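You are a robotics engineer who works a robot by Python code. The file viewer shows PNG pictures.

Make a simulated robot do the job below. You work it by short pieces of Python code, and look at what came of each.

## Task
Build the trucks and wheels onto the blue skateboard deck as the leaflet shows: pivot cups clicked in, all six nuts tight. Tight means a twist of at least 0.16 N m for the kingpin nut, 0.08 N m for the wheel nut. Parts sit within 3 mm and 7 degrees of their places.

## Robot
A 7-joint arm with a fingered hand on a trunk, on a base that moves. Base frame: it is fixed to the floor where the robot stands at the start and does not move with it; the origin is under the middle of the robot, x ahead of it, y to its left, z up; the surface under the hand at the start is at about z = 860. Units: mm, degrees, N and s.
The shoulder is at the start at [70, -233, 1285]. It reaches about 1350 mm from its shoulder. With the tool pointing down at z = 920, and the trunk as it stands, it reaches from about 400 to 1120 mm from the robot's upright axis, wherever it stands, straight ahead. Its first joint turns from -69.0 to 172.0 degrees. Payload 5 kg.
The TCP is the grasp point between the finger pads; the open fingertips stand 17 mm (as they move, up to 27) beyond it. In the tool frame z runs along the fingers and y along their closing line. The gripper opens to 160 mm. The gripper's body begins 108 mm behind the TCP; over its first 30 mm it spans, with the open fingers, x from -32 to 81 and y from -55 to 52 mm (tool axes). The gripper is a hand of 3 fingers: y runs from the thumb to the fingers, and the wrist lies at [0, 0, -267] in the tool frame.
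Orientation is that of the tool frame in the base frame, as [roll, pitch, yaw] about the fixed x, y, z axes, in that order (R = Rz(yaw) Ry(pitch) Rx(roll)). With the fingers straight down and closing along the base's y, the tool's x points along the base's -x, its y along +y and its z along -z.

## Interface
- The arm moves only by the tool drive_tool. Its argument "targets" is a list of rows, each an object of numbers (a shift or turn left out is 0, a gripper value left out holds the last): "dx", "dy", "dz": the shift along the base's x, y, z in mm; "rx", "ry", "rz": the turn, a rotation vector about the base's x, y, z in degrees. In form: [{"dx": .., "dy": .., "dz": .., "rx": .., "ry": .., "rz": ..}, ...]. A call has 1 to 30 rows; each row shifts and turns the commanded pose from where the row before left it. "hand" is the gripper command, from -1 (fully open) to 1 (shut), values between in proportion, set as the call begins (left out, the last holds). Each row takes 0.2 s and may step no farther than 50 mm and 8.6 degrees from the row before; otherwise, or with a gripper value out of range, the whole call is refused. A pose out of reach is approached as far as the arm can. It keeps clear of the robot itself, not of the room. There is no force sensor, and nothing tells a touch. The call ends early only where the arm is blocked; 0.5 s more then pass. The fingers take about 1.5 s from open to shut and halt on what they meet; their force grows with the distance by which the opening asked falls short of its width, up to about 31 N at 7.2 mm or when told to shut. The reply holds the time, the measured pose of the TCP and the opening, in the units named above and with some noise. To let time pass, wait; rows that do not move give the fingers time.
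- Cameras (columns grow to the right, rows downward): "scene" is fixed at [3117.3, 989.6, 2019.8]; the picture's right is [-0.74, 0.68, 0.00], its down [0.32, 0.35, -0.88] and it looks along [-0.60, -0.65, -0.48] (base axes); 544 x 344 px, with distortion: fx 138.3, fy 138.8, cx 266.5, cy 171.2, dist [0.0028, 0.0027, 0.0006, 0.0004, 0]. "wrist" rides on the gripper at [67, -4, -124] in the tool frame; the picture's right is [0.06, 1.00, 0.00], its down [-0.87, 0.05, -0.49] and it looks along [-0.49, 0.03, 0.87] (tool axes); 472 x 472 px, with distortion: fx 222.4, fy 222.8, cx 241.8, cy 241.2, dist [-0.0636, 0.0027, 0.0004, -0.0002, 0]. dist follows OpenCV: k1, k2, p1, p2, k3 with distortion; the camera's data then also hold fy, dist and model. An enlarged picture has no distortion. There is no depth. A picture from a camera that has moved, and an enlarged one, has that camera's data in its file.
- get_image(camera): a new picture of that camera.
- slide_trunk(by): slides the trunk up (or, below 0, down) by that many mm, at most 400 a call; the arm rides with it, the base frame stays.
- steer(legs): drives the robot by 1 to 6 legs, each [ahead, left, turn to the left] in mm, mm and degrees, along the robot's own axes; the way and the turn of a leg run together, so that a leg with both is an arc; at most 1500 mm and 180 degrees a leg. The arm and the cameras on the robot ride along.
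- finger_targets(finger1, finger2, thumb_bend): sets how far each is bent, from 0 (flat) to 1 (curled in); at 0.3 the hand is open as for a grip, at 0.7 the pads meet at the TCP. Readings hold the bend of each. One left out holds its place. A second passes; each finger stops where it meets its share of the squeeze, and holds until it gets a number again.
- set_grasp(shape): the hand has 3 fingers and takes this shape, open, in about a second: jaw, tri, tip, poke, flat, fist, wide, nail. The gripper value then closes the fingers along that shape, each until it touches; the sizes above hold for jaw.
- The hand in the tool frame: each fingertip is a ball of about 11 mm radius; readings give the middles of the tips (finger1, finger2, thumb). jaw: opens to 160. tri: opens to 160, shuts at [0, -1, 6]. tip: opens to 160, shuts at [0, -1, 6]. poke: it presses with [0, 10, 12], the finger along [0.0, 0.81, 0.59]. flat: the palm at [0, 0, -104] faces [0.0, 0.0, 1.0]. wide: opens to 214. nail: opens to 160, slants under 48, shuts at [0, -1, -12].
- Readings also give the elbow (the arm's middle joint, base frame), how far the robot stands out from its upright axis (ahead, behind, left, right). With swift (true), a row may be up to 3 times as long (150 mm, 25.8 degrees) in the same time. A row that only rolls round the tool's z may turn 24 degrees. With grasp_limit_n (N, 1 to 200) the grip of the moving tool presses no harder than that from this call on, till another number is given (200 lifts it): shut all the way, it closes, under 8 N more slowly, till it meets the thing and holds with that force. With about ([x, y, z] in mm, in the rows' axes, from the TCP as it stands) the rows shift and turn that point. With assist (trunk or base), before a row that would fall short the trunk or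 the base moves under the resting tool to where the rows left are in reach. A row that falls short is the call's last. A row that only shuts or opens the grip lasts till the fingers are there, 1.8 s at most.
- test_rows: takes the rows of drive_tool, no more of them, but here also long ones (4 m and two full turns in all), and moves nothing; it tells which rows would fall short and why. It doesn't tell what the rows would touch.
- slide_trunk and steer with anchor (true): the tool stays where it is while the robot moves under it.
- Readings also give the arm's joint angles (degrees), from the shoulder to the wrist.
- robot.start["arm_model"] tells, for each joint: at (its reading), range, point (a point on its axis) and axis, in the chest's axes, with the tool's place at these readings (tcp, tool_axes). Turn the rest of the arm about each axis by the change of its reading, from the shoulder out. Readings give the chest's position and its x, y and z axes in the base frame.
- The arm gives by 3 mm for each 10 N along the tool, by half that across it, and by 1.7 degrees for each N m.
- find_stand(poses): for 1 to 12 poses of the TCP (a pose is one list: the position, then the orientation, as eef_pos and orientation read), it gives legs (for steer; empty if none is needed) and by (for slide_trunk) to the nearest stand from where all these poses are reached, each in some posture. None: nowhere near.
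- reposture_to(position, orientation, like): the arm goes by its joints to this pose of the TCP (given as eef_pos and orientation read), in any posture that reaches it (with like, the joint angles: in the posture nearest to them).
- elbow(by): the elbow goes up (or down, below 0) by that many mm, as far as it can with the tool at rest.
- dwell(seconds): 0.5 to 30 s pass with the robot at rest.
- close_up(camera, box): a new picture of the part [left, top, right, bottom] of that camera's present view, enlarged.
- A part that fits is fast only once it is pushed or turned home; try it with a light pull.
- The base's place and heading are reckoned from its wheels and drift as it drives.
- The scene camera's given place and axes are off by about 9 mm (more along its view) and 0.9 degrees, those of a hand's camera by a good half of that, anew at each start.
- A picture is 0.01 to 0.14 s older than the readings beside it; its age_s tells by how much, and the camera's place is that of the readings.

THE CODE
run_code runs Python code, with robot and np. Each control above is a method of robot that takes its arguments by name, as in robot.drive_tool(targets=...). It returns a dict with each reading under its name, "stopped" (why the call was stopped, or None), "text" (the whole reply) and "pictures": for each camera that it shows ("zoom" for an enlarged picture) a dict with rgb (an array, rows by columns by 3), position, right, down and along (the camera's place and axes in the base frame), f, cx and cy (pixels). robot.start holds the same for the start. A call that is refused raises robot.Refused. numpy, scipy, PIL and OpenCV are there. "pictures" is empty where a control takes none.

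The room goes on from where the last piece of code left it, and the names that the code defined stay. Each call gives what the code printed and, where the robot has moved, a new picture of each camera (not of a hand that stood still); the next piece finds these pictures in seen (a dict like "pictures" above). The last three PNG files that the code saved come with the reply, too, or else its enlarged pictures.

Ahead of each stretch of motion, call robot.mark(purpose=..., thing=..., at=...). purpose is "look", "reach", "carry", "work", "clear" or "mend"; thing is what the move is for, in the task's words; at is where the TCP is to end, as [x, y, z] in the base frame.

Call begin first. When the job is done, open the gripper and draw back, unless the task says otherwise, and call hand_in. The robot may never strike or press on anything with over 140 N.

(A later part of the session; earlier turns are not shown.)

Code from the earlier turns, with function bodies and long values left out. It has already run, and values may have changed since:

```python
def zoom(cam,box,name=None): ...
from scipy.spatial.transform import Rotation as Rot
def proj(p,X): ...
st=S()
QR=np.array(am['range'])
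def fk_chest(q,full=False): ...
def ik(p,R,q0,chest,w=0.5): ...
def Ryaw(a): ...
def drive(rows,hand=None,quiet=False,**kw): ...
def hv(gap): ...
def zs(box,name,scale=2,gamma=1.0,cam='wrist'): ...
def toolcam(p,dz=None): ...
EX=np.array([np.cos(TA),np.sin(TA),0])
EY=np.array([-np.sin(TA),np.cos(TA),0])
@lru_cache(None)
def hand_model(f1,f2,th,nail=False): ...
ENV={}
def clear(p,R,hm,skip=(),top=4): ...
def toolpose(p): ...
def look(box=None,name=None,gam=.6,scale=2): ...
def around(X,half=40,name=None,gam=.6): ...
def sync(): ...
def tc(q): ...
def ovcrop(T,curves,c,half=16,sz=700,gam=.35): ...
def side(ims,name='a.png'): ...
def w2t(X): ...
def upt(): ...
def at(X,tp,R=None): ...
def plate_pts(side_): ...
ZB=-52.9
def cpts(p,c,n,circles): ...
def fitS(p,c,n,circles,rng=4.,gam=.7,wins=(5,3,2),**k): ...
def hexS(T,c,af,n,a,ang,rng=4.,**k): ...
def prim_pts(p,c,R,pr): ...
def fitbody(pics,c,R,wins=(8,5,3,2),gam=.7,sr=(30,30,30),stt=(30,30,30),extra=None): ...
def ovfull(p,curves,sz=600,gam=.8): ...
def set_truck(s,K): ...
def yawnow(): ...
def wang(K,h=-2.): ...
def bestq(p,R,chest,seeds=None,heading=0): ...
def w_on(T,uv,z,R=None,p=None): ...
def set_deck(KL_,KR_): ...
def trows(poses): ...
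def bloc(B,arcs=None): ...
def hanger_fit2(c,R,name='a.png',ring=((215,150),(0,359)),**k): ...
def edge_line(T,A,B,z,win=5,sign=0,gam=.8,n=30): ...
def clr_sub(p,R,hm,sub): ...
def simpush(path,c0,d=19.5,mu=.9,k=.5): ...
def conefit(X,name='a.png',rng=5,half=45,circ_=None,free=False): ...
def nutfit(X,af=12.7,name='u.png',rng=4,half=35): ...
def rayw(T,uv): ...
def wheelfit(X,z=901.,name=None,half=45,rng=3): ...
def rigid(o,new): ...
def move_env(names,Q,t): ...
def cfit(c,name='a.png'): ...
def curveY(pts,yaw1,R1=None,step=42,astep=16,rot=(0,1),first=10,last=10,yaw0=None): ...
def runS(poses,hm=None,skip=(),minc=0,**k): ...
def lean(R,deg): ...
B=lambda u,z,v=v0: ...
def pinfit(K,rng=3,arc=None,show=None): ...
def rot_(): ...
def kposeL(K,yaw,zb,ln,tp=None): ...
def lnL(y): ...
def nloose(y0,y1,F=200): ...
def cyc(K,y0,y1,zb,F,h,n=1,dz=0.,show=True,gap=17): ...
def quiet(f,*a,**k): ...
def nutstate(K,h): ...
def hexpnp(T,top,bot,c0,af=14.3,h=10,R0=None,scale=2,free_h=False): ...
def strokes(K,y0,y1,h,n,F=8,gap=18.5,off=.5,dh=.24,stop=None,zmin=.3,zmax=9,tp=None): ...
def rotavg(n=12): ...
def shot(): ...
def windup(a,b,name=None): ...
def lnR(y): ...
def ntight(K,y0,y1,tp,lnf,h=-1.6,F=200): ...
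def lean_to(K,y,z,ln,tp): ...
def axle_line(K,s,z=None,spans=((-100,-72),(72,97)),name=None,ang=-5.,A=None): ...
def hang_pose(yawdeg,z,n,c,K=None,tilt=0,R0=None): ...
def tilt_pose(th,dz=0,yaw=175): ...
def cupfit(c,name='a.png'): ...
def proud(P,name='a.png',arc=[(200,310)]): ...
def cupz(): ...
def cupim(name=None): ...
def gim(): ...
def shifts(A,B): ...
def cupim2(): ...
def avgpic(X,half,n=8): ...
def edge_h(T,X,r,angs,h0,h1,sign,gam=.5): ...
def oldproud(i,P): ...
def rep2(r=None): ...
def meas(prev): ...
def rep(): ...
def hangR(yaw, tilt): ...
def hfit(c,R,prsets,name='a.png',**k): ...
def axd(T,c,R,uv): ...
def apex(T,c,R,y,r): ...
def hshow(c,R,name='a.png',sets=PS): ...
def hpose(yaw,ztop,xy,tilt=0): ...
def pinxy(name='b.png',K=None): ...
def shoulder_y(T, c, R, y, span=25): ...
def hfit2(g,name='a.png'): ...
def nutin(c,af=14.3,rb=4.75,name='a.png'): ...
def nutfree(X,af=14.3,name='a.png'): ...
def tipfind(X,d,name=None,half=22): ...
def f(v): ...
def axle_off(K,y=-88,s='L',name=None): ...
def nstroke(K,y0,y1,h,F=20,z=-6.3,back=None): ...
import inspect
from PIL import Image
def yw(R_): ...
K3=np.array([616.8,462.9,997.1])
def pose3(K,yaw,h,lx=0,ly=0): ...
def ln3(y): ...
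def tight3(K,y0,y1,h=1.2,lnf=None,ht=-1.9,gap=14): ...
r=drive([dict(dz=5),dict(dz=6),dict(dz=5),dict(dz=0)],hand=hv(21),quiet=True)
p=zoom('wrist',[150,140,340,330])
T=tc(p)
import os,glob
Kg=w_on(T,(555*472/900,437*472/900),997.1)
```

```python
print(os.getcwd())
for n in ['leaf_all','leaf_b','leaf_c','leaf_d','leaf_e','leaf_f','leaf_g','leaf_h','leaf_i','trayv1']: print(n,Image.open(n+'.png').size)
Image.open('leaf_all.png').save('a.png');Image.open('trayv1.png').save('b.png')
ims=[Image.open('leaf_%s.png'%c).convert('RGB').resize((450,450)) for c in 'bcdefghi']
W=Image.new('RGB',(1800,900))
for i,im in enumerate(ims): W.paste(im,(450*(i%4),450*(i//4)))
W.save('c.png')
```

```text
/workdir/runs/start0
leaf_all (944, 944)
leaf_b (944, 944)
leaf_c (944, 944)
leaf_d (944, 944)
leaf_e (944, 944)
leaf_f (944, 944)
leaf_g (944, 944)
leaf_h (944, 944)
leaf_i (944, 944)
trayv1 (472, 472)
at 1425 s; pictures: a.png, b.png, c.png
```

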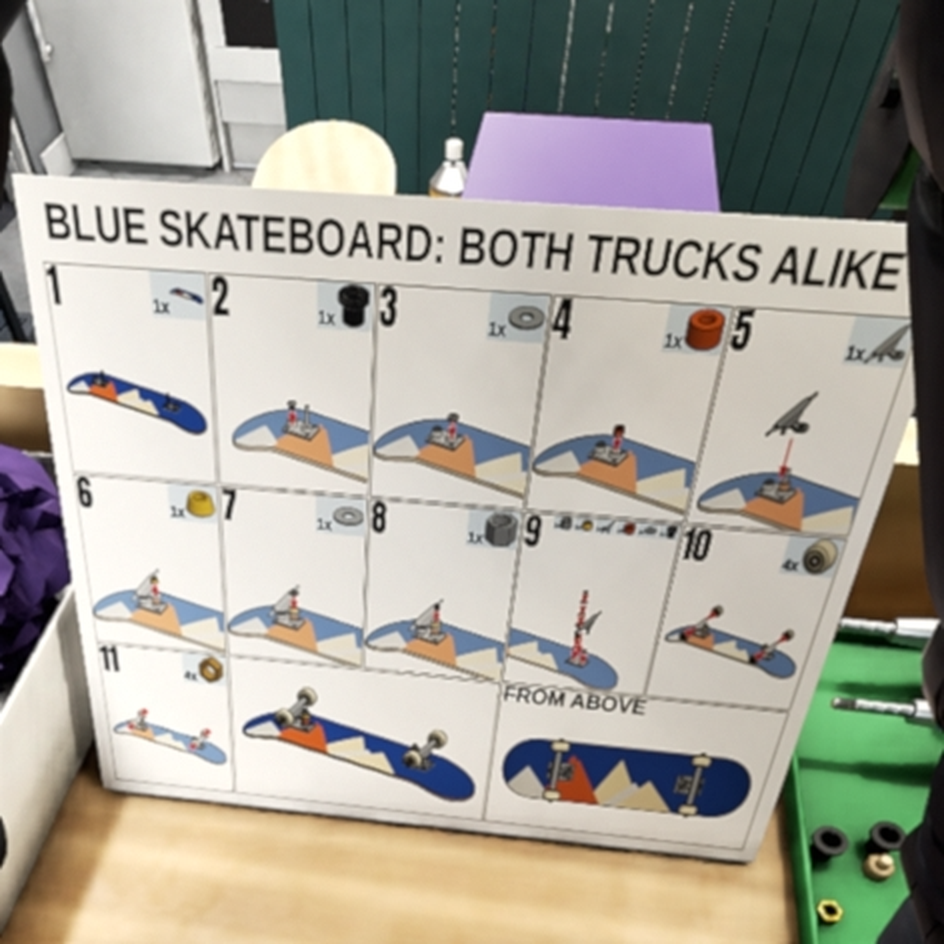

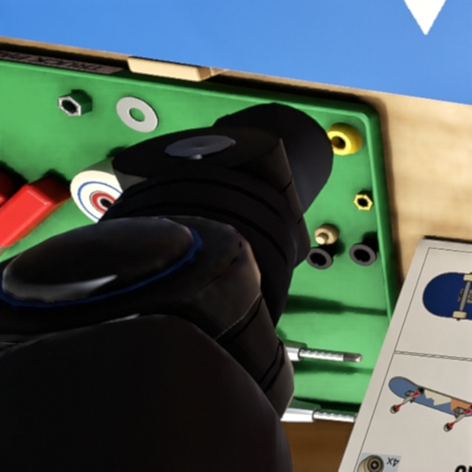

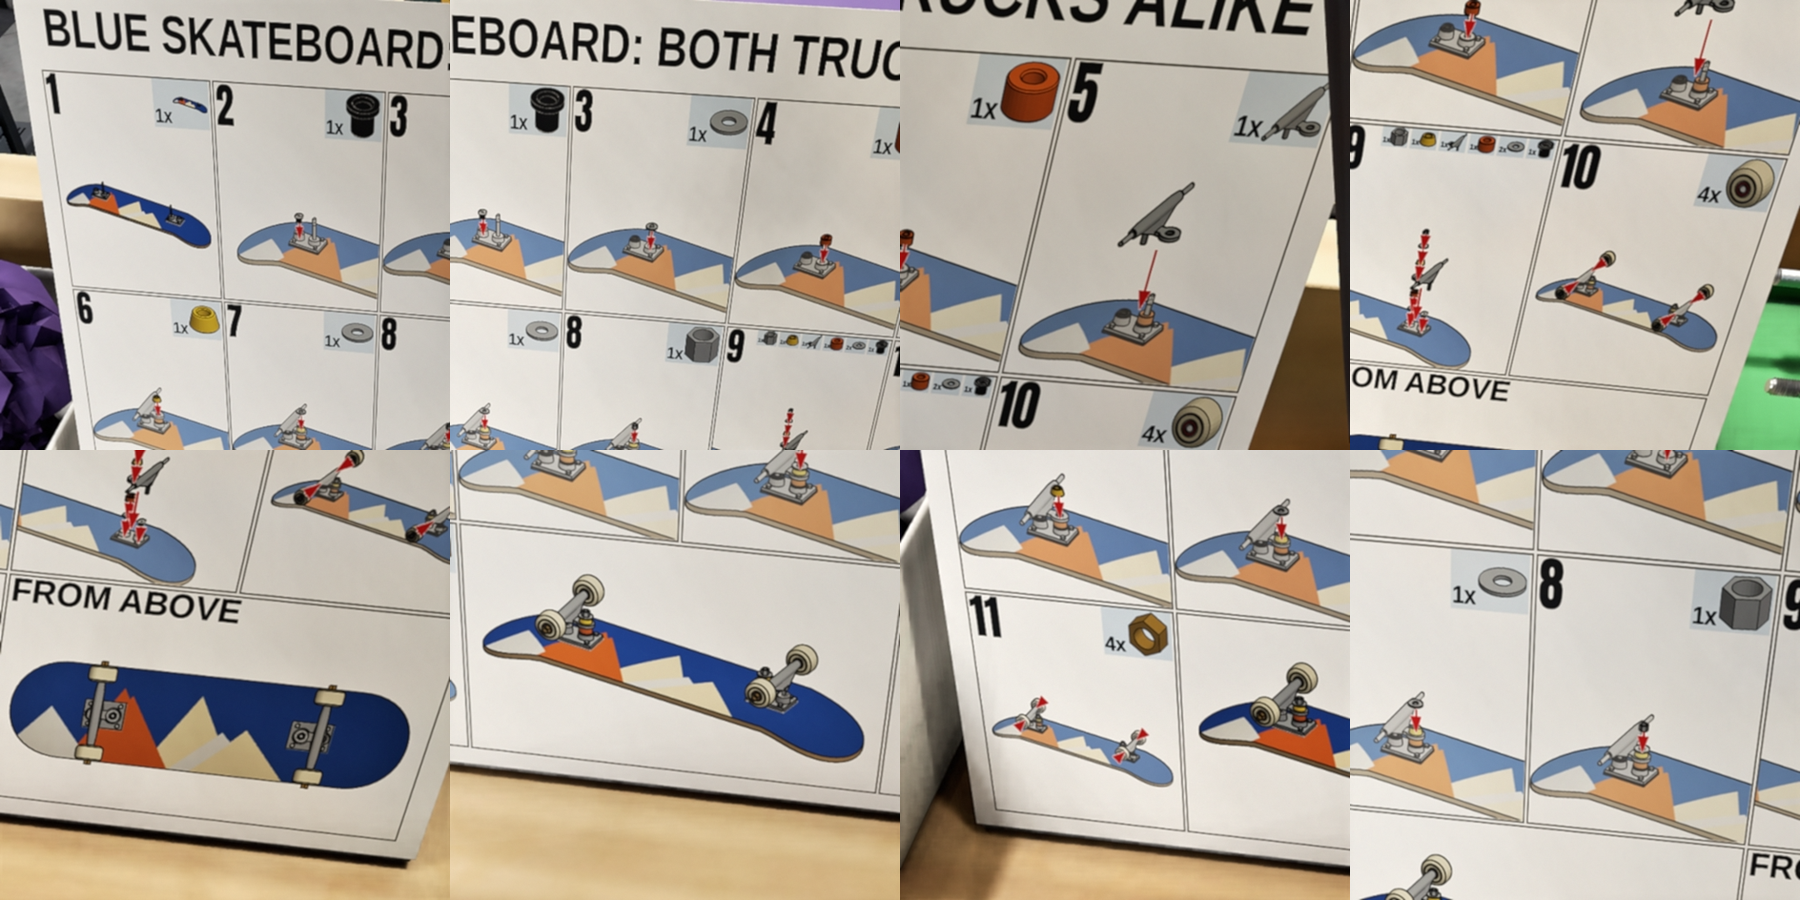

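```python
print(QR)
def Rax(out,th,roll=0,up=np.array([0,0,1.])):
    """tool for an axle end whose outward direction is out; th = elevation of the hand; roll 0: camera on the upper side"""
    out=np.array(out,float);z=-(out*np.cos(np.radians(th))+up*np.sin(np.radians(th)));x=-out*np.sin(np.radians(th))+up*np.cos(np.radians(th))
    return Rot.from_matrix(np.c_[x,np.cross(z,x),z])*Rot.from_euler('z',roll,degrees=True)
ends={'RN':(np.array([480,70,993.]),-EX),'RF':(np.array([700,52,993.]),EX),'LN':(np.array([495,499,993.]),-EX),'LF':(np.array([715,483,993.]),EX)}
seeds=[st.last['joint angles'],[105,0,-118,100,-60,10,0],[100,45,-122,95,-55,0,0],[120,30,-90,80,-30,80,0],[60,10,-60,110,0,-60,0],[140,20,-90,70,0,90,0]]
for nm,(X,o) in ends.items():
    for ch in ([5,250,1414],[5,250,1250],[150,250,1414],[150,250,1540],[-200,250,1414],[-200,250,1250]):
        print(nm,ch,[(th,(lambda b:b and (b[0],b[1]))(bestq(X,Rax(o,th),np.array(ch,float),seeds))) for th in (0,50)])
```

```text
[[ -66.  170.]
 [ -23.  147.]
 [-147.  147.]
 [   2.  144.]
 [ -84.   84.]
 [-115.  115.]
 [-172.  172.]]
RN [5, 250, 1414] [(0, (5.5, [-31, 26, -40, 139, 51, -3, 82])), (50, None)]
RN [5, 250, 1250] [(0, None), (50, None)]
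RN [150, 250, 1414] [(0, (2.5, [-44, 33, -51, 141, 60, 14, 81])), (50, None)]
RN [150, 250, 1540] [(0, (18.6, [-43, 29, -45, 125, 58, 18, 94])), (50, None)]
RN [-200, 250, 1414] [(0, (18.6, [-2, 30, -47, 125, 59, -22, 91])), (50, (11.8, [102, 35, -126, 132, -68, -51, -81]))]
RN [-200, 250, 1250] [(0, (4.1, [2, 22, -39, 140, 58, -37, 72])), (50, (5.7, [124, 34, -127, 138, -68, -32, -76]))]
RF [5, 250, 1414] [(0, None), (50, (4.8, [106, 17, -142, 81, -69, 58, 54]))]
RF [5, 250, 1250] [(0, None), (50, (0.0, [120, 15, -147, 86, -73, 69, 50]))]
RF [150, 250, 1414] [(0, None), (50, (15.1, [106, 31, -132, 105, -67, 44, 70]))]
RF [150, 250, 1540] [(0, None), (50, (17.0, [94, 30, -130, 97, -67, 36, 66]))]
RF [-200, 250, 1414] [(0, None), (50, None)]
RF [-200, 250, 1250] [(0, None), (50, None)]
LN [5, 250, 1414] [(0, (10.0, [-19, -13, -64, 108, 61, 11, 61])), (50, None)]
LN [5, 250, 1250] [(0, (3.0, [-18, -20, -71, 121, 63, 6, 42])), (50, (0.0, [126, -23, -104, 123, -82, -7, -30]))]
LN [150, 250, 1414] [(0, (13.1, [-33, -10, -70, 111, 59, 24, 60])), (50, None)]
LN [150, 250, 1540] [(0, (13.4, [-32, -10, -63, 98, 59, 28, 74])), (50, (0.0, [-32, -23, -65, 116, 83, -20, 43]))]
LN [-200, 250, 1414] [(0, (8.9, [3, -14, -57, 96, 63, -4, 70])), (50, (6.6, [106, -16, -122, 102, -73, -26, -55]))]
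LN [-200, 250, 1250] [(0, (3.0, [7, -20, -59, 108, 69, -12, 53])), (50, (8.7, [124, -14, -117, 107, -70, -11, -55]))]
LF [5, 250, 1414] [(0, None), (50, (6.8, [101, -16, -140, 58, -51, 75, 84]))]
LF [5, 250, 1250] [(0, None), (50, (8.8, [115, -14, -138, 65, -43, 83, 94]))]
LF [150, 250, 1414] [(0, (7.6, [82, -7, -131, 58, -5, 107, 134])), (50, (18.7, [98, -4, -119, 82, -59, 52, 94]))]
LF [150, 250, 1540] [(0, (1.7, [69, -12, -137, 40, 5, 113, 138])), (50, (16.1, [88, -7, -121, 73, -62, 46, 87]))]
LF [-200, 250, 1414] [(0, None), (50, None)]
LF [-200, 250, 1250] [(0, None), (50, None)]
at 1425 s; pictures: none, as the robot has not moved
```

```python
import time
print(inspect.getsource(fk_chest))
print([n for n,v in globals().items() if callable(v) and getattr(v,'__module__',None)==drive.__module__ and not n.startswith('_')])
def marg(p,R,chest,heading=0,seed=None):
    Q=Rot.from_euler('z',-heading,degrees=True);p=Q.apply(np.array(p,float)-chest);R=Q*R;best=None
    for q7 in(-100,80):
        q0=np.array(seed or [105,10,-118,105,-60,0,0],float);q0[6]=q7;q,e=ik(p,R,q0,np.zeros(3),w=2.)
        if e<2.5:
            m=float(np.min(np.minimum(q-QR[:,0],QR[:,1]-q)[:6]))
            if best is None or m>best[0]: best=(round(m),np.round(q).astype(int).tolist())
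    return best
t0=time.time()
for nm in('RN','LN'):
    X,o=ends[nm]
    for cx in(-200,-350,-500):
        for dy in(0,200,400):
            print(nm,cx,dy,[marg(X,Rax(o,0),np.array([cx,X[1]+dy,cz],float)) for cz in(1100,1300,1500)])
print(time.time()-t0)
```

```text
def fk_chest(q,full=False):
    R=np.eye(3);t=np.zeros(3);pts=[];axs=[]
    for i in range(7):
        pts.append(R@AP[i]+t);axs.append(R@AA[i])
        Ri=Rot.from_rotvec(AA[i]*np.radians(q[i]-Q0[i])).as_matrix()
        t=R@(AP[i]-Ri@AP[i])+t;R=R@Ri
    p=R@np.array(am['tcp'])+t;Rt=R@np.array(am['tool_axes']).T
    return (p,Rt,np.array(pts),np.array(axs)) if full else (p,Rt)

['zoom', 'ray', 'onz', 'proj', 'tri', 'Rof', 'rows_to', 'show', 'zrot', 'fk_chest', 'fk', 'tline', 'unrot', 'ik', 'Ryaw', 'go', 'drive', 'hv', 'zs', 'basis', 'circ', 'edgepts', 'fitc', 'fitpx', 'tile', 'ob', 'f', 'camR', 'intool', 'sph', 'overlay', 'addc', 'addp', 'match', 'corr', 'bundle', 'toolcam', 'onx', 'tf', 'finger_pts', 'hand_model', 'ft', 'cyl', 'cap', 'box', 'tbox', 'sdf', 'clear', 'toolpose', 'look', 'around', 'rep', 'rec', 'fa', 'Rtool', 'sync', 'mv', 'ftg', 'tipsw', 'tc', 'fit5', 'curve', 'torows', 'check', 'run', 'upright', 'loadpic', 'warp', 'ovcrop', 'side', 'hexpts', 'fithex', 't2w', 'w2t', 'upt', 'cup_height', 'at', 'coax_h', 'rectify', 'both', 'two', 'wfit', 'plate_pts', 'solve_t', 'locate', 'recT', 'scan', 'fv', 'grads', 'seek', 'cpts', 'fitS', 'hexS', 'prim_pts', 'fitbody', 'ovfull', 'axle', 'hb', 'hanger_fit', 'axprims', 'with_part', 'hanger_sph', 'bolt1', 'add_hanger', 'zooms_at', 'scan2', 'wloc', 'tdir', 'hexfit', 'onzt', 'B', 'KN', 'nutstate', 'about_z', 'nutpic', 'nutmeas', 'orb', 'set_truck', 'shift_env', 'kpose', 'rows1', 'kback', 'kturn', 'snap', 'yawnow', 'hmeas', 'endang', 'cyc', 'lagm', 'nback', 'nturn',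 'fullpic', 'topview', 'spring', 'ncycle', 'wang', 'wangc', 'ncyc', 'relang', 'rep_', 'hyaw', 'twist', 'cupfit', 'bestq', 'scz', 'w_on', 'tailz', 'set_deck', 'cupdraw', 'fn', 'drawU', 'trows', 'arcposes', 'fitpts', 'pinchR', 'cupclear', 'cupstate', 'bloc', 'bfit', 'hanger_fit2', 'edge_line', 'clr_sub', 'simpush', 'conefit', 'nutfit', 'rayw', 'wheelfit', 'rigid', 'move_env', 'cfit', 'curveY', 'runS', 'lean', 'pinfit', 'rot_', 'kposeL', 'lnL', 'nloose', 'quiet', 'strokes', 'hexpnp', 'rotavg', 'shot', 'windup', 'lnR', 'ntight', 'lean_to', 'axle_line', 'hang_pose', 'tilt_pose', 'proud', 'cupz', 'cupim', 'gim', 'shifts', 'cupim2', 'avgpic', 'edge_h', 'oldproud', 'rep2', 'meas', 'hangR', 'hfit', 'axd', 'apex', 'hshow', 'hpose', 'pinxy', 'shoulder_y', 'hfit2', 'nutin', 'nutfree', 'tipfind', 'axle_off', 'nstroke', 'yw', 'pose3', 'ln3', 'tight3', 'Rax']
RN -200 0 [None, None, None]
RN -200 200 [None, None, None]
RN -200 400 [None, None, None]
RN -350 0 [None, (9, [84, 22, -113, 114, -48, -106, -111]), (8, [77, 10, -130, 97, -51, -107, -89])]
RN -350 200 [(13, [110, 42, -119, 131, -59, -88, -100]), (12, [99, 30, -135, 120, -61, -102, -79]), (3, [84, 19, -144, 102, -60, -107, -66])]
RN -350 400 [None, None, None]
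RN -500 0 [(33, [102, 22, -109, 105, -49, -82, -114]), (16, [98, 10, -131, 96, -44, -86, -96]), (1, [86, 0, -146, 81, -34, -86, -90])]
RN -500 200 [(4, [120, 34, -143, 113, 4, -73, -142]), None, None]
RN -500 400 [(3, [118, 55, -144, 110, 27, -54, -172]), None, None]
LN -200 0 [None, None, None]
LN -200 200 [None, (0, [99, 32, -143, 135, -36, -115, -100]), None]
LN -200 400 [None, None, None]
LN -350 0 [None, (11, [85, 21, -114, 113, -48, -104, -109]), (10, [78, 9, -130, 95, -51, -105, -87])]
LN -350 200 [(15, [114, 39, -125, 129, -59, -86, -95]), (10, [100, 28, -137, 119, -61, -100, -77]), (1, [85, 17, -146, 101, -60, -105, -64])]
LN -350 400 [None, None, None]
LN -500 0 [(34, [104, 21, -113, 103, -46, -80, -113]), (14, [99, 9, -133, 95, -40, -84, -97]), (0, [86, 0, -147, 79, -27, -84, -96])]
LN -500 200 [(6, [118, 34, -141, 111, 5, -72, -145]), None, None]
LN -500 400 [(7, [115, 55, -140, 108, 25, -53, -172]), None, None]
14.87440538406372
at 1425 s; pictures: none, as the robot has not moved
```

```python
def Rax2(out,th,phi=0,roll=0):
    """as Rax, swung by phi about EX (positive: the hand leans to the robot's right)"""
    return Rot.from_rotvec(EX*phi,degrees=True)*Rax(out,th,roll)
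def tt(poses):
    try: return trows(poses)[:420]
    except Exception as e: return 'ERR '+str(e)[:200]
up=(st.p+[0,0,80],st.R)
for nm in('RN','LN'):
    X,o=ends[nm]
    for roll in(0,90,180,-90):
        R_=Rax(o,0,roll);Rv=Rax(o,90,roll)
        print(nm,roll,tt([up,(X+[0,0,90],Rv),(X+[-30,0,40],Rax(o,45,roll)),(X,R_)]));print()
```

```text
RN 0 would fall short: row 3, 4 (row 3: joint 3, 4 at its end (1 is at the shoulder); short by 53.0 mm and 43.0 degrees; another posture of the arm reaches the last pose; with assist the robot looks for a place from which the rows are in reach)
fingertips at the last pose, as now bent (base frame): [[469.0, 48.0, 1007.0], [469.0, 47.0, 977.0], [472.0, 92.0, 992.0]]

RN 90 would fall short: row 3, 4 (row 3: joint 3, 4 at its end (1 is at the shoulder); short by 53.0 mm and 43.0 degrees; the last pose is in reach with the trunk moved by -800.0 mm; with assist the robot looks for a place from which the rows are in reach)
fingertips at the last pose, as now bent (base frame): [[469.0, 54.0, 971.0], [472.0, 84.0, 971.0], [470.0, 69.0, 1015.0]]

RN 180 would fall short: row 3, 4 (row 3: joint 3, 4 at its end (1 is at the shoulder); short by 53.0 mm and 43.0 degrees; another posture of the arm reaches the last pose; with assist the robot looks for a place from which the rows are in reach)
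fingertips at the last pose, as now bent (base frame): [[472.0, 89.0, 978.0], [473.0, 90.0, 1008.0], [468.0, 46.0, 992.0]]

RN -90 would fall short: row 3, 4 (row 3: joint 3, 4 at its end (1 is at the shoulder); short by 53.0 mm and 43.0 degrees; another posture of the arm reaches the last pose; with assist the robot looks for a place from which the rows are in reach)
fingertips at the last pose, as now bent (base frame): [[472.0, 83.0, 1013.0], [469.0, 54.0, 1014.0], [470.0, 69.0, 969.0]]

LN 0 would fall short: row 3, 4 (row 3: joint 2, 5 at its end (1 is at the shoulder); short by 16.0 mm and 13.0 degrees; no clear posture reaches the last pose from here; it does with the base 0.0 mm ahead and 100.0 to the left; it does with the tool turned by [0.0, 0.0, 15.0] degrees about the base axes; with assist the robot looks for a place from which the rows are in reach)
fingertips at the last pose, as now bent (ba

LN 90 would fall short: row 3, 4 (row 3: joint 2, 5 at its end (1 is at the shoulder); short by 16.0 mm and 12.0 degrees; no clear posture reaches the last pose from here; it does with the base -212.0 mm ahead and -212.0 to the left and the trunk moved by -150.0; it does with the tool turned by [2.0, 21.0, 21.0] degrees about the base axes; with assist the robot looks for a place from which the rows are in reach)
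fingertip

LN 180 would fall short: row 3, 4 (row 3: joint 2, 5 at its end (1 is at the shoulder); short by 16.0 mm and 12.0 degrees; no clear posture reaches the last pose from here; it does with the base -141.0 mm ahead and 141.0 to the left; it does with the tool turned by [2.0, 21.0, 21.0] degrees about the base axes; with assist the robot looks for a place from which the rows are in reach)
fingertips at the last pose, as now bent

LN -90 would fall short: row 3, 4 (row 3: joint 2, 5 at its end (1 is at the shoulder); short by 16.0 mm and 13.0 degrees; no clear posture reaches the last pose from here; it does with the base 0.0 mm ahead and 100.0 to the left; it does with the tool turned by [1.0, 11.0, 11.0] degrees about the base axes; with assist the robot looks for a place from which the rows are in reach)
fingertips at the last pose, as now bent (b
at 1425 s; pictures: scene, wrist
```

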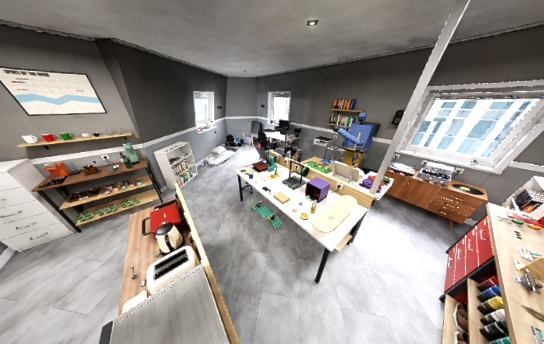

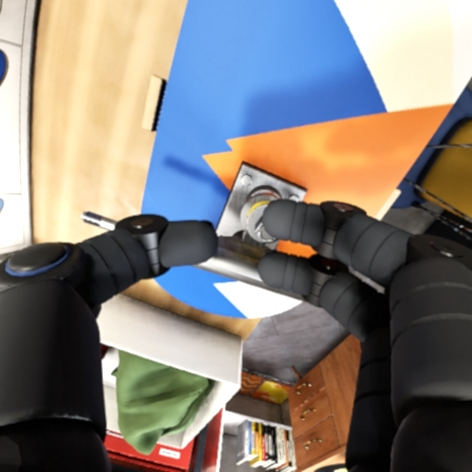

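```python
p=robot.close_up(camera='scene',box=[285,95,405,215])['pictures']['zoom'];im=Image.fromarray(p['rgb']).resize((1100,int(1100*p['rgb'].shape[0]/p['rgb'].shape[1])))
from PIL import ImageDraw
d=ImageDraw.Draw(im);s=1100/p['rgb'].shape[1]
for x in range(-1200,601,300):
    uv=proj(p,np.array([[x,y,0] for y in np.linspace(-900,1200,20)]))*s;d.line([tuple(u) for u in uv],fill=(255,0,0) if x else (0,255,0));d.text(tuple(uv[-1]),str(x),fill=(255,255,0))
for y in range(-900,1201,300):
    uv=proj(p,np.array([[x,y,0] for x in np.linspace(-1200,600,20)]))*s;d.line([tuple(u) for u in uv],fill=(0,0,255) if y else (0,255,0));d.text(tuple(uv[0]),str(y),fill=(0,255,255))
im.save('a.png');Image.fromarray(p['rgb']).resize(im.size).save('b.png')
```

```text
at 1425 s; pictures: a.png, b.png
```

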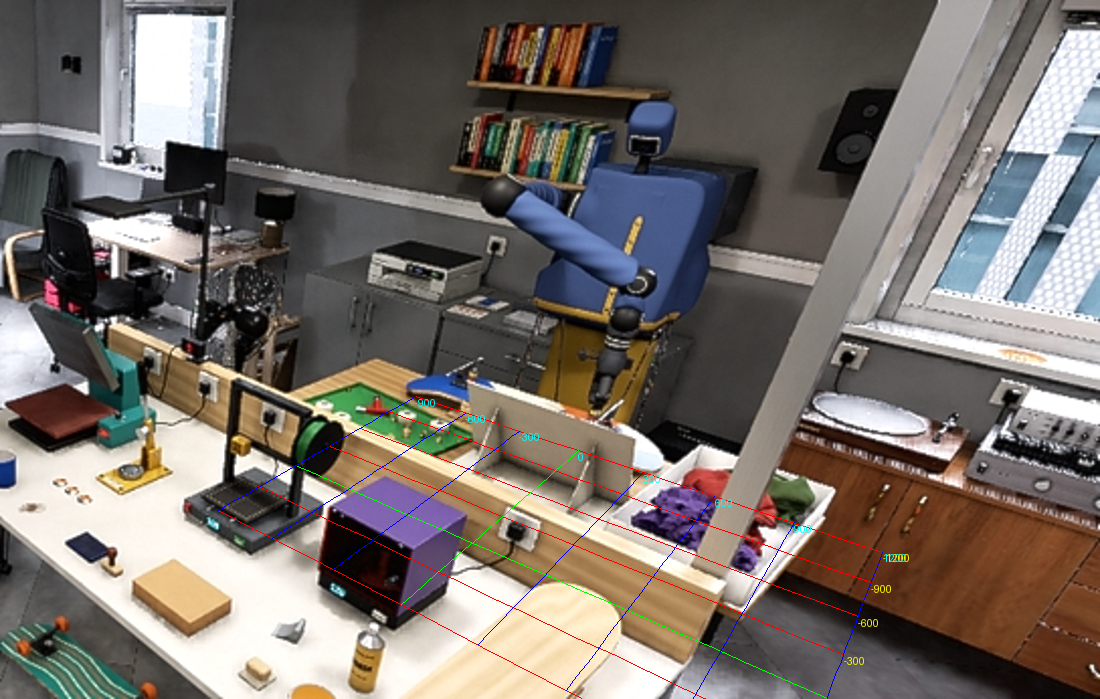

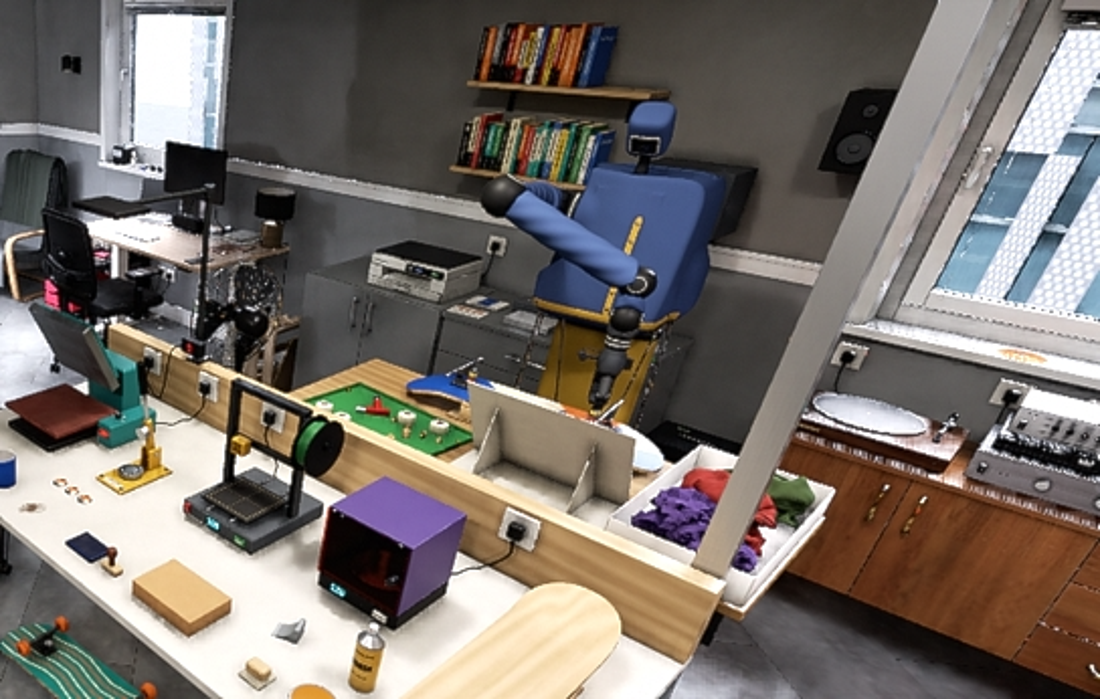

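```python
def margq(p,R,chest,seed=None):
    q0=np.array(seed or [105,10,-118,105,-60,0,0],float);pc=np.array(p,float)-chest
    # the roll is free here: use the wrist's roll that the seed gives
    best=None
    for q7 in(-90,90):
        q0[6]=q7;q,e=ik(pc,R,q0,np.zeros(3),w=2.)
        if e<2.5:
            m=float(np.min(np.minimum(q-QR[:,0],QR[:,1]-q)[:6]))
            if best is None or m>best[0]: best=(round(m),int(round(q[6])))
            if abs(q[6])<150: break
    return best
t0=time.time()
for nm in('RN','LN','RF','LF'):
    X,o=ends[nm]
    for cx in((-200,-100,0) if nm[1]=='N' else(-100,0,100)):
        for cz in(1414,):
            print(nm,cx,cz,[(ph,margq(X,Rax2(o,50,ph),np.array([cx,250,cz],float))) for ph in(-30,0,30,50,70)])
print(time.time()-t0)
```

```text
RN -200 1414 [(-30, (0, -59)), (0, (12, -81)), (30, (11, -131)), (50, (14, -139)), (70, (19, -136))]
RN -100 1414 [(-30, (0, -39)), (0, (1, -50)), (30, (1, -136)), (50, (5, -147)), (70, (11, -144))]
RN 0 1414 [(-30, None), (0, None), (30, None), (50, None), (70, (4, -154))]
LN -200 1414 [(-30, None), (0, (7, -55)), (30, (22, -69)), (50, (27, -120)), (70, (29, -141))]
LN -100 1414 [(-30, None), (0, (0, -40)), (30, (14, -33)), (50, (19, -119)), (70, (21, -158))]
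LN 0 1414 [(-30, None), (0, None), (30, (0, -2)), (50, (13, -66)), (70, (13, -4))]
RF -100 1414 [(-30, None), (0, None), (30, (1, 36)), (50, (7, 34)), (70, (16, 61))]
RF 0 1414 [(-30, None), (0, (4, 53)), (30, (17, 39)), (50, (22, 28)), (70, (24, 20))]
RF 100 1414 [(-30, (0, 75)), (0, (12, 65)), (30, (21, 47)), (50, (24, 34)), (70, (29, 21))]
LF -100 1414 [(-30, None), (0, None), (30, (16, 72)), (50, (24, 57)), (70, (29, 48))]
LF 0 1414 [(-30, None), (0, (6, 85)), (30, (26, 68)), (50, (34, 57)), (70, (38, 45))]
LF 100 1414 [(-30, None), (0, (15, 88)), (30, (31, 76)), (50, (36, 63)), (70, (40, 49))]
10.459553241729736
at 1425 s; pictures: none, as the robot has not moved
```

```python
t0=time.time()
for nm in('RF','LF'):
    X,o=ends[nm];X=X+o*25
    for cx in(0,80,150):
        for cz in(1300,1414):
            print(nm,cx,cz,[(ph,margq(X,Rax2(o,38,ph),np.array([cx,250,cz],float))) for ph in(0,20,40,60)])
for nm in('RN','LN'):
    X,o=ends[nm];X=X+o*25
    for cx in(-300,-200):
        for cz in(1300,1414):
            print(nm,cx,cz,[(ph,margq(X,Rax2(o,38,ph),np.array([cx,250,cz],float))) for ph in(0,20,40,60)])
print(time.time()-t0)
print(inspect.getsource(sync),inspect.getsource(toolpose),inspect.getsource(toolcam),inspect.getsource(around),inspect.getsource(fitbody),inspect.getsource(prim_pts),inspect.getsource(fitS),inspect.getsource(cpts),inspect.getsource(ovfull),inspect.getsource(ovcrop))
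```

```text
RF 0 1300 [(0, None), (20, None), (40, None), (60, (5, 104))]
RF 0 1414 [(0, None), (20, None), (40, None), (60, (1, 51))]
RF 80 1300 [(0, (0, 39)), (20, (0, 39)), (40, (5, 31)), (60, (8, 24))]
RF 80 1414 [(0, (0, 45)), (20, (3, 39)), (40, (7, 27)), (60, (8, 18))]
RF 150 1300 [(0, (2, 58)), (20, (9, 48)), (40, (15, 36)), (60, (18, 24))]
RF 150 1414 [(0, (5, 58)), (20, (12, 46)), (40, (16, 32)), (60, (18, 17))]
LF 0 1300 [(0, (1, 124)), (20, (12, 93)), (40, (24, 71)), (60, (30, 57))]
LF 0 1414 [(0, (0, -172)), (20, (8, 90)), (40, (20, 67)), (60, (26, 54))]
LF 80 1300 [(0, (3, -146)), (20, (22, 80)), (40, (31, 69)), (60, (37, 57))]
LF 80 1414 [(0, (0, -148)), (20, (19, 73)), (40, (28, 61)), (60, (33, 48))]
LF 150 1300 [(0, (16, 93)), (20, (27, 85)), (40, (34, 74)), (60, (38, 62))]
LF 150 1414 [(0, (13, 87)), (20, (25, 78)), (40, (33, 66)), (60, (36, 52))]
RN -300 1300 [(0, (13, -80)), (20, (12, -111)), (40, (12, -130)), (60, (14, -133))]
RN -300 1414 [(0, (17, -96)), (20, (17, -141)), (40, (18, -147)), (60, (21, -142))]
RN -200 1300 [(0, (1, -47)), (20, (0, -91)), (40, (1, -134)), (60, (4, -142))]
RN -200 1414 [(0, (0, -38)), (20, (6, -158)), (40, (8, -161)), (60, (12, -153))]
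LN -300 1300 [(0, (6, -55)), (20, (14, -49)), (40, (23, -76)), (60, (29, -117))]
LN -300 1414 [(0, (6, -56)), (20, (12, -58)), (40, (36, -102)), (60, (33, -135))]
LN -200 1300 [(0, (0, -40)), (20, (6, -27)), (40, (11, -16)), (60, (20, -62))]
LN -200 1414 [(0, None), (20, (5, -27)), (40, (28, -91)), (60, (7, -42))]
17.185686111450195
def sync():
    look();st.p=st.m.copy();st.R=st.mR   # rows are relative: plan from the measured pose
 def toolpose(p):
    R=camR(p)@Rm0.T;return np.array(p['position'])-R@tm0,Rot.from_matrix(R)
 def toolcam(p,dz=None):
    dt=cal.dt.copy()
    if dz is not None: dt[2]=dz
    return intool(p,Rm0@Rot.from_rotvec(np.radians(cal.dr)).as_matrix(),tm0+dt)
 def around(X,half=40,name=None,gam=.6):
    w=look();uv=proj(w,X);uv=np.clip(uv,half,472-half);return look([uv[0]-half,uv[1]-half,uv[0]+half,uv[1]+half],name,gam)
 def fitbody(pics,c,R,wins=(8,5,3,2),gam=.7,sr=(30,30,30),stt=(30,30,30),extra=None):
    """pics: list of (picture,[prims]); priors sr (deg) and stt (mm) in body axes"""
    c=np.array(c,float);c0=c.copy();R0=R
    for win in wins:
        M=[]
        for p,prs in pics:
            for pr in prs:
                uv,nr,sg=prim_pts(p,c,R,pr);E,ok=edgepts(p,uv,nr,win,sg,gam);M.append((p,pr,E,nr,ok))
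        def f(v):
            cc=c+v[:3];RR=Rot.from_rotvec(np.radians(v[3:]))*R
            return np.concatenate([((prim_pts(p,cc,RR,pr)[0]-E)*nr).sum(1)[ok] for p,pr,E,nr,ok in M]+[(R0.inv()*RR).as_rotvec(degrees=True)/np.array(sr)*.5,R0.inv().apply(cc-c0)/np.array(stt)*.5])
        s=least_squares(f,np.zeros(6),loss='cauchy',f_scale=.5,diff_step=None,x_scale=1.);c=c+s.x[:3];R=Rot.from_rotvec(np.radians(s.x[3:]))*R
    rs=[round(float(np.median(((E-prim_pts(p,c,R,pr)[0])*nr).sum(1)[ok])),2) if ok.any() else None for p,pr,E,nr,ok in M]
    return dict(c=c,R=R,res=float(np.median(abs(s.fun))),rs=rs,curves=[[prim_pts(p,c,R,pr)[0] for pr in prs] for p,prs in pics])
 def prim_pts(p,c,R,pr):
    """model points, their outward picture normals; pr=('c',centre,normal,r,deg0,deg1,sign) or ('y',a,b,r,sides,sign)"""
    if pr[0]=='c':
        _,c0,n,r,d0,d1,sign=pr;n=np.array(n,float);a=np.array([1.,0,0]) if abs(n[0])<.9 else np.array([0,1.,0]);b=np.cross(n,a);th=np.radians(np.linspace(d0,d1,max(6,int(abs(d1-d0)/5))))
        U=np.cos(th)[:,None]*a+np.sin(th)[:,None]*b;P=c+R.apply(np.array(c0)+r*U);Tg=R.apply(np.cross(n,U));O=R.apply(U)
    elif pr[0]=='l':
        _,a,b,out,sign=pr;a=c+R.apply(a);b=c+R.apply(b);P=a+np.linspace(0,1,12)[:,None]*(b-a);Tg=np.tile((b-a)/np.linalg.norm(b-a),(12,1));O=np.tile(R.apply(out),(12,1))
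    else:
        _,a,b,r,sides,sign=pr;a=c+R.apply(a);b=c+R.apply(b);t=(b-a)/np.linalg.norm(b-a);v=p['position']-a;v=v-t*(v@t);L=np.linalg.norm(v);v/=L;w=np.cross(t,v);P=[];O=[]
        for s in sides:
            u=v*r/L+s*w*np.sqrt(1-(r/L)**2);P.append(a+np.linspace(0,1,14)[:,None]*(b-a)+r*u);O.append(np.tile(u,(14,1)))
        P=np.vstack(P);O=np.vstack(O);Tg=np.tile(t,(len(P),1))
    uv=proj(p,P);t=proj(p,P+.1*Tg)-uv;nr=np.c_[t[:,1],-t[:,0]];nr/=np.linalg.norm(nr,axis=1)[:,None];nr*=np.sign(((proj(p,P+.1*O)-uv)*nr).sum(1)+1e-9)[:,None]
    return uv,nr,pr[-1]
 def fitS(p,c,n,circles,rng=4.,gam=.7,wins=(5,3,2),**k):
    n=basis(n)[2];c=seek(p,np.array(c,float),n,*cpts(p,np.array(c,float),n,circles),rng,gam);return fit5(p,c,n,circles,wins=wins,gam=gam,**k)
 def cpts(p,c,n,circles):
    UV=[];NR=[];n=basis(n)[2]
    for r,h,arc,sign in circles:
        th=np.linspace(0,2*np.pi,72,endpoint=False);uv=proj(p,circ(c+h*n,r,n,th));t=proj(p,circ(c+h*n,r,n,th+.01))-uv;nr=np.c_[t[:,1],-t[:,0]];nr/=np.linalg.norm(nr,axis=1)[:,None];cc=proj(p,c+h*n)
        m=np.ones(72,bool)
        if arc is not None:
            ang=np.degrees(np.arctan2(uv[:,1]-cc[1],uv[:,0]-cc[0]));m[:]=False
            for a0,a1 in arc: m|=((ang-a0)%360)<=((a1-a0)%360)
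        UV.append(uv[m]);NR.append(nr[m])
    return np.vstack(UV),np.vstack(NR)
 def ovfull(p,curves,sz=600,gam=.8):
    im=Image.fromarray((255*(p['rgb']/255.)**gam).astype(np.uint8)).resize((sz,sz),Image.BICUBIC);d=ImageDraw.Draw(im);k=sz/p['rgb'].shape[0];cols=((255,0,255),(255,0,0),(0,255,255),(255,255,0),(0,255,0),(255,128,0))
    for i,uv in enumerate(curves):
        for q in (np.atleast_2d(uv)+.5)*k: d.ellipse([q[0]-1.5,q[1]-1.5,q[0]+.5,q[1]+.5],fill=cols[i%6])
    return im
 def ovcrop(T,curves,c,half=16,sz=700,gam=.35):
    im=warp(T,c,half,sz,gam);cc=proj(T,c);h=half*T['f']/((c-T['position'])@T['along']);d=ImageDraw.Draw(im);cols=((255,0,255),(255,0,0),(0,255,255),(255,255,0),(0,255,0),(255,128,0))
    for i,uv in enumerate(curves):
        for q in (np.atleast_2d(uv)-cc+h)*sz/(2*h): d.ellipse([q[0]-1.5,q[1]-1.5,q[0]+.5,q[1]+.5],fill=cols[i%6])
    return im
at 1425 s; pictures: none, as the robot has not moved
```

```python
J=np.array([np.array(r['fingertips']).ravel() for _,_,r in st.log if r.get('shape')=='jaw'])
for lo,hi in((18,24),(24,32),(32,42),(42,60),(60,100)):
    m=(J[:,1]>lo)&(J[:,1]<=hi)
    if m.any(): print(lo,hi,m.sum(),J[m].mean(0).round(1))
def Rpick(a,th): return Ryaw(a)*Rot.from_euler('y',-th,degrees=True) if (Ryaw(a)*Rot.from_euler('y',-th,degrees=True)).apply([1,0,0])[2]<0 else Ryaw(a)*Rot.from_euler('y',th,degrees=True)
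print(Rpick(0,38).as_matrix().round(2))
hmW=hand_model((46,8),(46,8),(47,7));hmWc=hand_model((35.5,8),(35.5,8),(37,7))
tpW=np.array([0,-.3,7.5])
for w in 'ABCD':
    c=ENV['wheel'+w][1];o=[]
    for a in range(-60,121,10):
        R_=Rpick(a,38);p_=at(np.r_[c,889.5],tpW,R_);cl=clear(p_,R_,hmW,['wheel'+w,'floor','bench'],1)[0];o.append((a,cl[0],cl[1]))
    print(w,o)
```

```text
18 24 133 [ 15.1  19.5   6.1 -15.1  19.5   6.2   0.  -20.8   4.8]
24 32 29 [ 14.9  26.6   6.3 -15.1  26.7   6.2   0.1 -29.    4.6]
32 42 5 [ 15.3  36.5   6.5 -14.8  35.5   6.5   0.2 -38.2   5.1]
60 100 27 [ 14.9  90.5   6.  -15.2  90.2   6.2   0.1 -92.2   4.9]
[[-0.79  0.    0.62]
 [ 0.    1.    0.  ]
 [-0.62  0.   -0.79]]
A [(-60, -5.0, 'peg2'), (-50, -1.8, 'peg2'), (-40, 2.3, 'wheelB'), (-30, -3.7, 'wheelB'), (-20, -6.4, 'wheelB'), (-10, -4.3, 'wheelB'), (0, -0.4, 'toolbar'), (10, -0.1, 'toolbar'), (20, 1.4, 'peg1'), (30, 1.4, 'peg1'), (40, 2.8, 'peg1'), (50, 6.3, 'peg1'), (60, 11.1, 'peg1'), (70, 16.6, 'peg1'), (80, 18.9, 'wnutC'), (90, 11.9, 'wnutC'), (100, 6.3, 'wnutC'), (110, 3.3, 'wnutC'), (120, 2.3, 'peg2')]
B [(-60, 6.9, 'peg4'), (-50, 9.7, 'wnutB'), (-40, 9.1, 'wnutB'), (-30, 5.8, 'deck'), (-20, 2.5, 'deck'), (-10, -0.6, 'brack'), (0, -0.6, 'brack'), (10, 2.9, 'deck'), (20, 1.0, 'wheelA'), (30, 0.1, 'wallN'), (40, -2.7, 'wallN'), (50, -4.3, 'wallN'), (60, -5.0, 'wallN'), (70, -4.5, 'wallN'), (80, -2.5, 'wallN'), (90, 0.9, 'wallN'), (100, 6.0, 'wallN'), (110, 8.9, 'wallN'), (120, 8.4, 'peg4')]
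C [(-60, -9.8, 'wheelD'), (-50, -13.8, 'wheelD'), (-40, -13.6, 'wheelD'), (-30, -7.3, 'wheelD'), (-20, 1.3, 'wheelD'), (-10, 1.5, 'wheelD'), (0, 4.2, 'wheelD'), (10, 8.3, 'wheelD'), (20, 13.9, 'wheelD'), (30, 16.3, 'wallF'), (40, 10.8, 'wallF'), (50, 6.5, 'wallF'), (60, 3.5, 'wallF'), (70, 1.7, 'wallF'), (80, 1.2, 'wallF'), (90, 1.8, 'wallF'), (100, 3.2, 'wallF'), (110, 5.4, 'wallF'), (120, 8.5, 'wallF')]
D [(-60, 2.2, 'wallF'), (-50, 4.5, 'wallF'), (-40, 6.1, 'wallF'), (-30, 3.0, 'wheelC'), (-20, -3.1, 'wheelC'), (-10, -5.3, 'wheelC'), (0, -4.0, 'wheelC'), (10, -0.7, 'wheelC'), (20, 6.2, 'wheelC'), (30, 1.5, 'wallF'), (40, -2.7, 'wallF'), (50, -4.1, 'wallF'), (60, -4.1, 'wallF'), (70, -4.0, 'wallF'), (80, -3.8, 'wallF'), (90, -4.0, 'wallF'), (100, -4.1, 'wallF'), (110, -4.1, 'wallF'), (120, -9.8, 'wheelC')]
at 1425 s; pictures: none, as the robot has not moved
```

```python
robot.mark(purpose='clear',thing='kingpin nut',at=[615,432,1050])
runS(curveY([st.p+[-3,-5,22],[612,436,1048]],88,yaw0=yawnow()%360,step=40,astep=14,first=12,last=14))
KL2=pinfit(Kg,4,show='b.png');im,w=wang(KL2,-1.9);side([im,Image.open('b.png').resize((450,450))])
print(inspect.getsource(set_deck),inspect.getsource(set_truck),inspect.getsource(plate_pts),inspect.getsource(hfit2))
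```

```text
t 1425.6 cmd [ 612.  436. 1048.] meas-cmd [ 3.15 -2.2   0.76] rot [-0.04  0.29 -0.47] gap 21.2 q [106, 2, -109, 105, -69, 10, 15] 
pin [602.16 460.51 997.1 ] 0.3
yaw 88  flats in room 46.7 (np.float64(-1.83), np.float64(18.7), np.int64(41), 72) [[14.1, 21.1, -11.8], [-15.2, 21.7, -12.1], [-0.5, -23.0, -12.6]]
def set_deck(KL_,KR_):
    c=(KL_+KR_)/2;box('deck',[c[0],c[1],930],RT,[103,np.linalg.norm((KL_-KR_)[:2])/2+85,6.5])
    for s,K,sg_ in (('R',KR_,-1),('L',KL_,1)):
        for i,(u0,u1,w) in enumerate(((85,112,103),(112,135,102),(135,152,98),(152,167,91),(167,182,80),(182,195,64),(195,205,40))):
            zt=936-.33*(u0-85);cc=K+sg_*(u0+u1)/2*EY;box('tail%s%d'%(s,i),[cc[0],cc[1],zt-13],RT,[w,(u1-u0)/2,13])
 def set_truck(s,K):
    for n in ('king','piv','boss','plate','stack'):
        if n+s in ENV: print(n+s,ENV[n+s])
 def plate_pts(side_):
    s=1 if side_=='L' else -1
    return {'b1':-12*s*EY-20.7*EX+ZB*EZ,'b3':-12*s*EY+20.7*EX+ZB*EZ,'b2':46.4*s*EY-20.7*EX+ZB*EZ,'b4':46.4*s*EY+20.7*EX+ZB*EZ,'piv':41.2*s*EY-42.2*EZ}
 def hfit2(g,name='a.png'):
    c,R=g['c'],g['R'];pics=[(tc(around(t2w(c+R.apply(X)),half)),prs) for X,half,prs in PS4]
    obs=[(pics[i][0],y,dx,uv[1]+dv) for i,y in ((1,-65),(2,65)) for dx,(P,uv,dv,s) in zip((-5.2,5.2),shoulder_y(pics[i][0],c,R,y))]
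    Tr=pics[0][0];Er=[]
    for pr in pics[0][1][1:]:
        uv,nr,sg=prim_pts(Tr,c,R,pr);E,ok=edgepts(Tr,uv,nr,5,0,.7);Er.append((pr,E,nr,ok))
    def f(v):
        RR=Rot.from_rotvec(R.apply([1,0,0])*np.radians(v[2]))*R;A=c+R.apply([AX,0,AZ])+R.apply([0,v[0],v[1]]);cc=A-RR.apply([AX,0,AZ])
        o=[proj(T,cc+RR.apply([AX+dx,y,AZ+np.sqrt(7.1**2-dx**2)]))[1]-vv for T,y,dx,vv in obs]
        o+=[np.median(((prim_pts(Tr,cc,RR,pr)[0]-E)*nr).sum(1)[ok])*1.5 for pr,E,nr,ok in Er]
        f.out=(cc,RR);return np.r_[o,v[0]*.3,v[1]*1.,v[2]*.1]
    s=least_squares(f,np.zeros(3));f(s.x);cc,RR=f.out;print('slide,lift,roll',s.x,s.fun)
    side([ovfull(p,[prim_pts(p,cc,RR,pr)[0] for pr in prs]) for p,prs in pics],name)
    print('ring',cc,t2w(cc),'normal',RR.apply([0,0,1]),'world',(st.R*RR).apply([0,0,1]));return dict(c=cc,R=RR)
at 1426 s; pictures: scene, wrist, b.png, a.png
```

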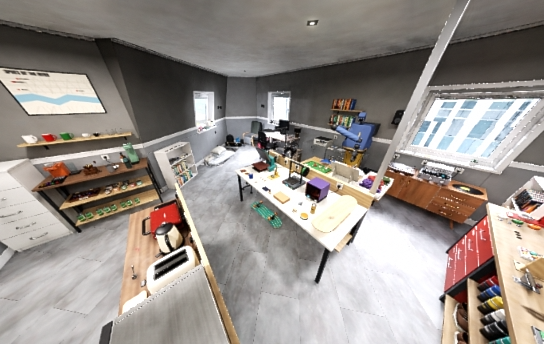

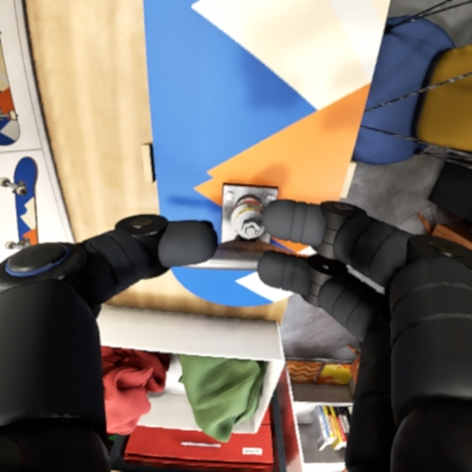

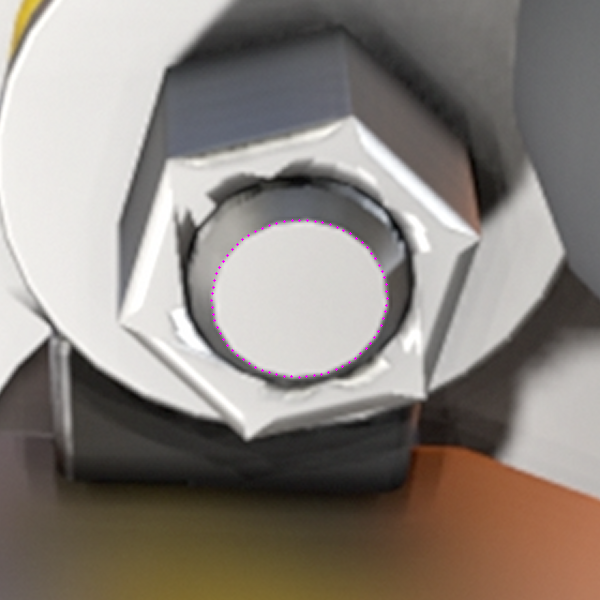

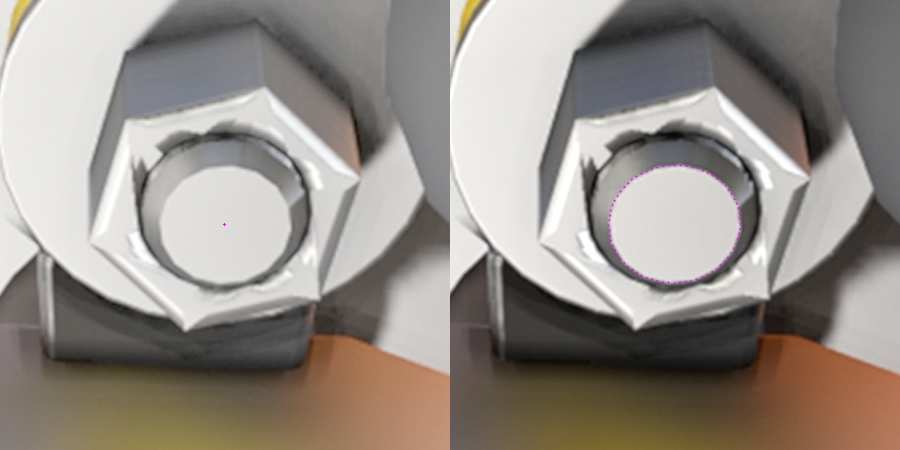

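```python
print(EX,EY,ZB)
q=around(KL2+[0,-10,-50],45);T=tc(q)
pp=plate_pts('L');res={}
ims=[]
for n in('b1','b3'):
    q=around(KL2+pp[n],22);T=tc(q)
    try:
        g=hexS(T,w2t(KL2+pp[n]),7.9,upt(),st.R.inv().apply([1,0,0]),28,wins=(6,3,1.5),fixaf=True);res[n]=w_on(T,proj(T,g['c']),997.1+ZB);print(n,g['sc'],g['ang'],res[n]);ims.append(ovcrop(T,g['curves'],g['c'],9,400,1))
    except Exception as e: print(n,e)
if len(res)==2: d=res['b3']-res['b1'];print(np.degrees(np.arctan2(d[1],d[0])),np.linalg.norm(d))
side(ims)
p=zoom('wrist',[0,0,472,472]);T=tc(p);G=p['rgb'].astype(float)
Image.fromarray(p['rgb']).resize((944,944)).save('b.png')
```

```text
[ 1.   -0.09  0.  ] [0.09 1.   0.  ] -52.9
b1 34 27.639477041651176 [581.21 449.05 944.2 ]
b3 45 27.927995527306656 [622.54 447.36 944.2 ]
-2.336747645838527 41.36631008621537
at 1426 s; pictures: a.png, b.png
```

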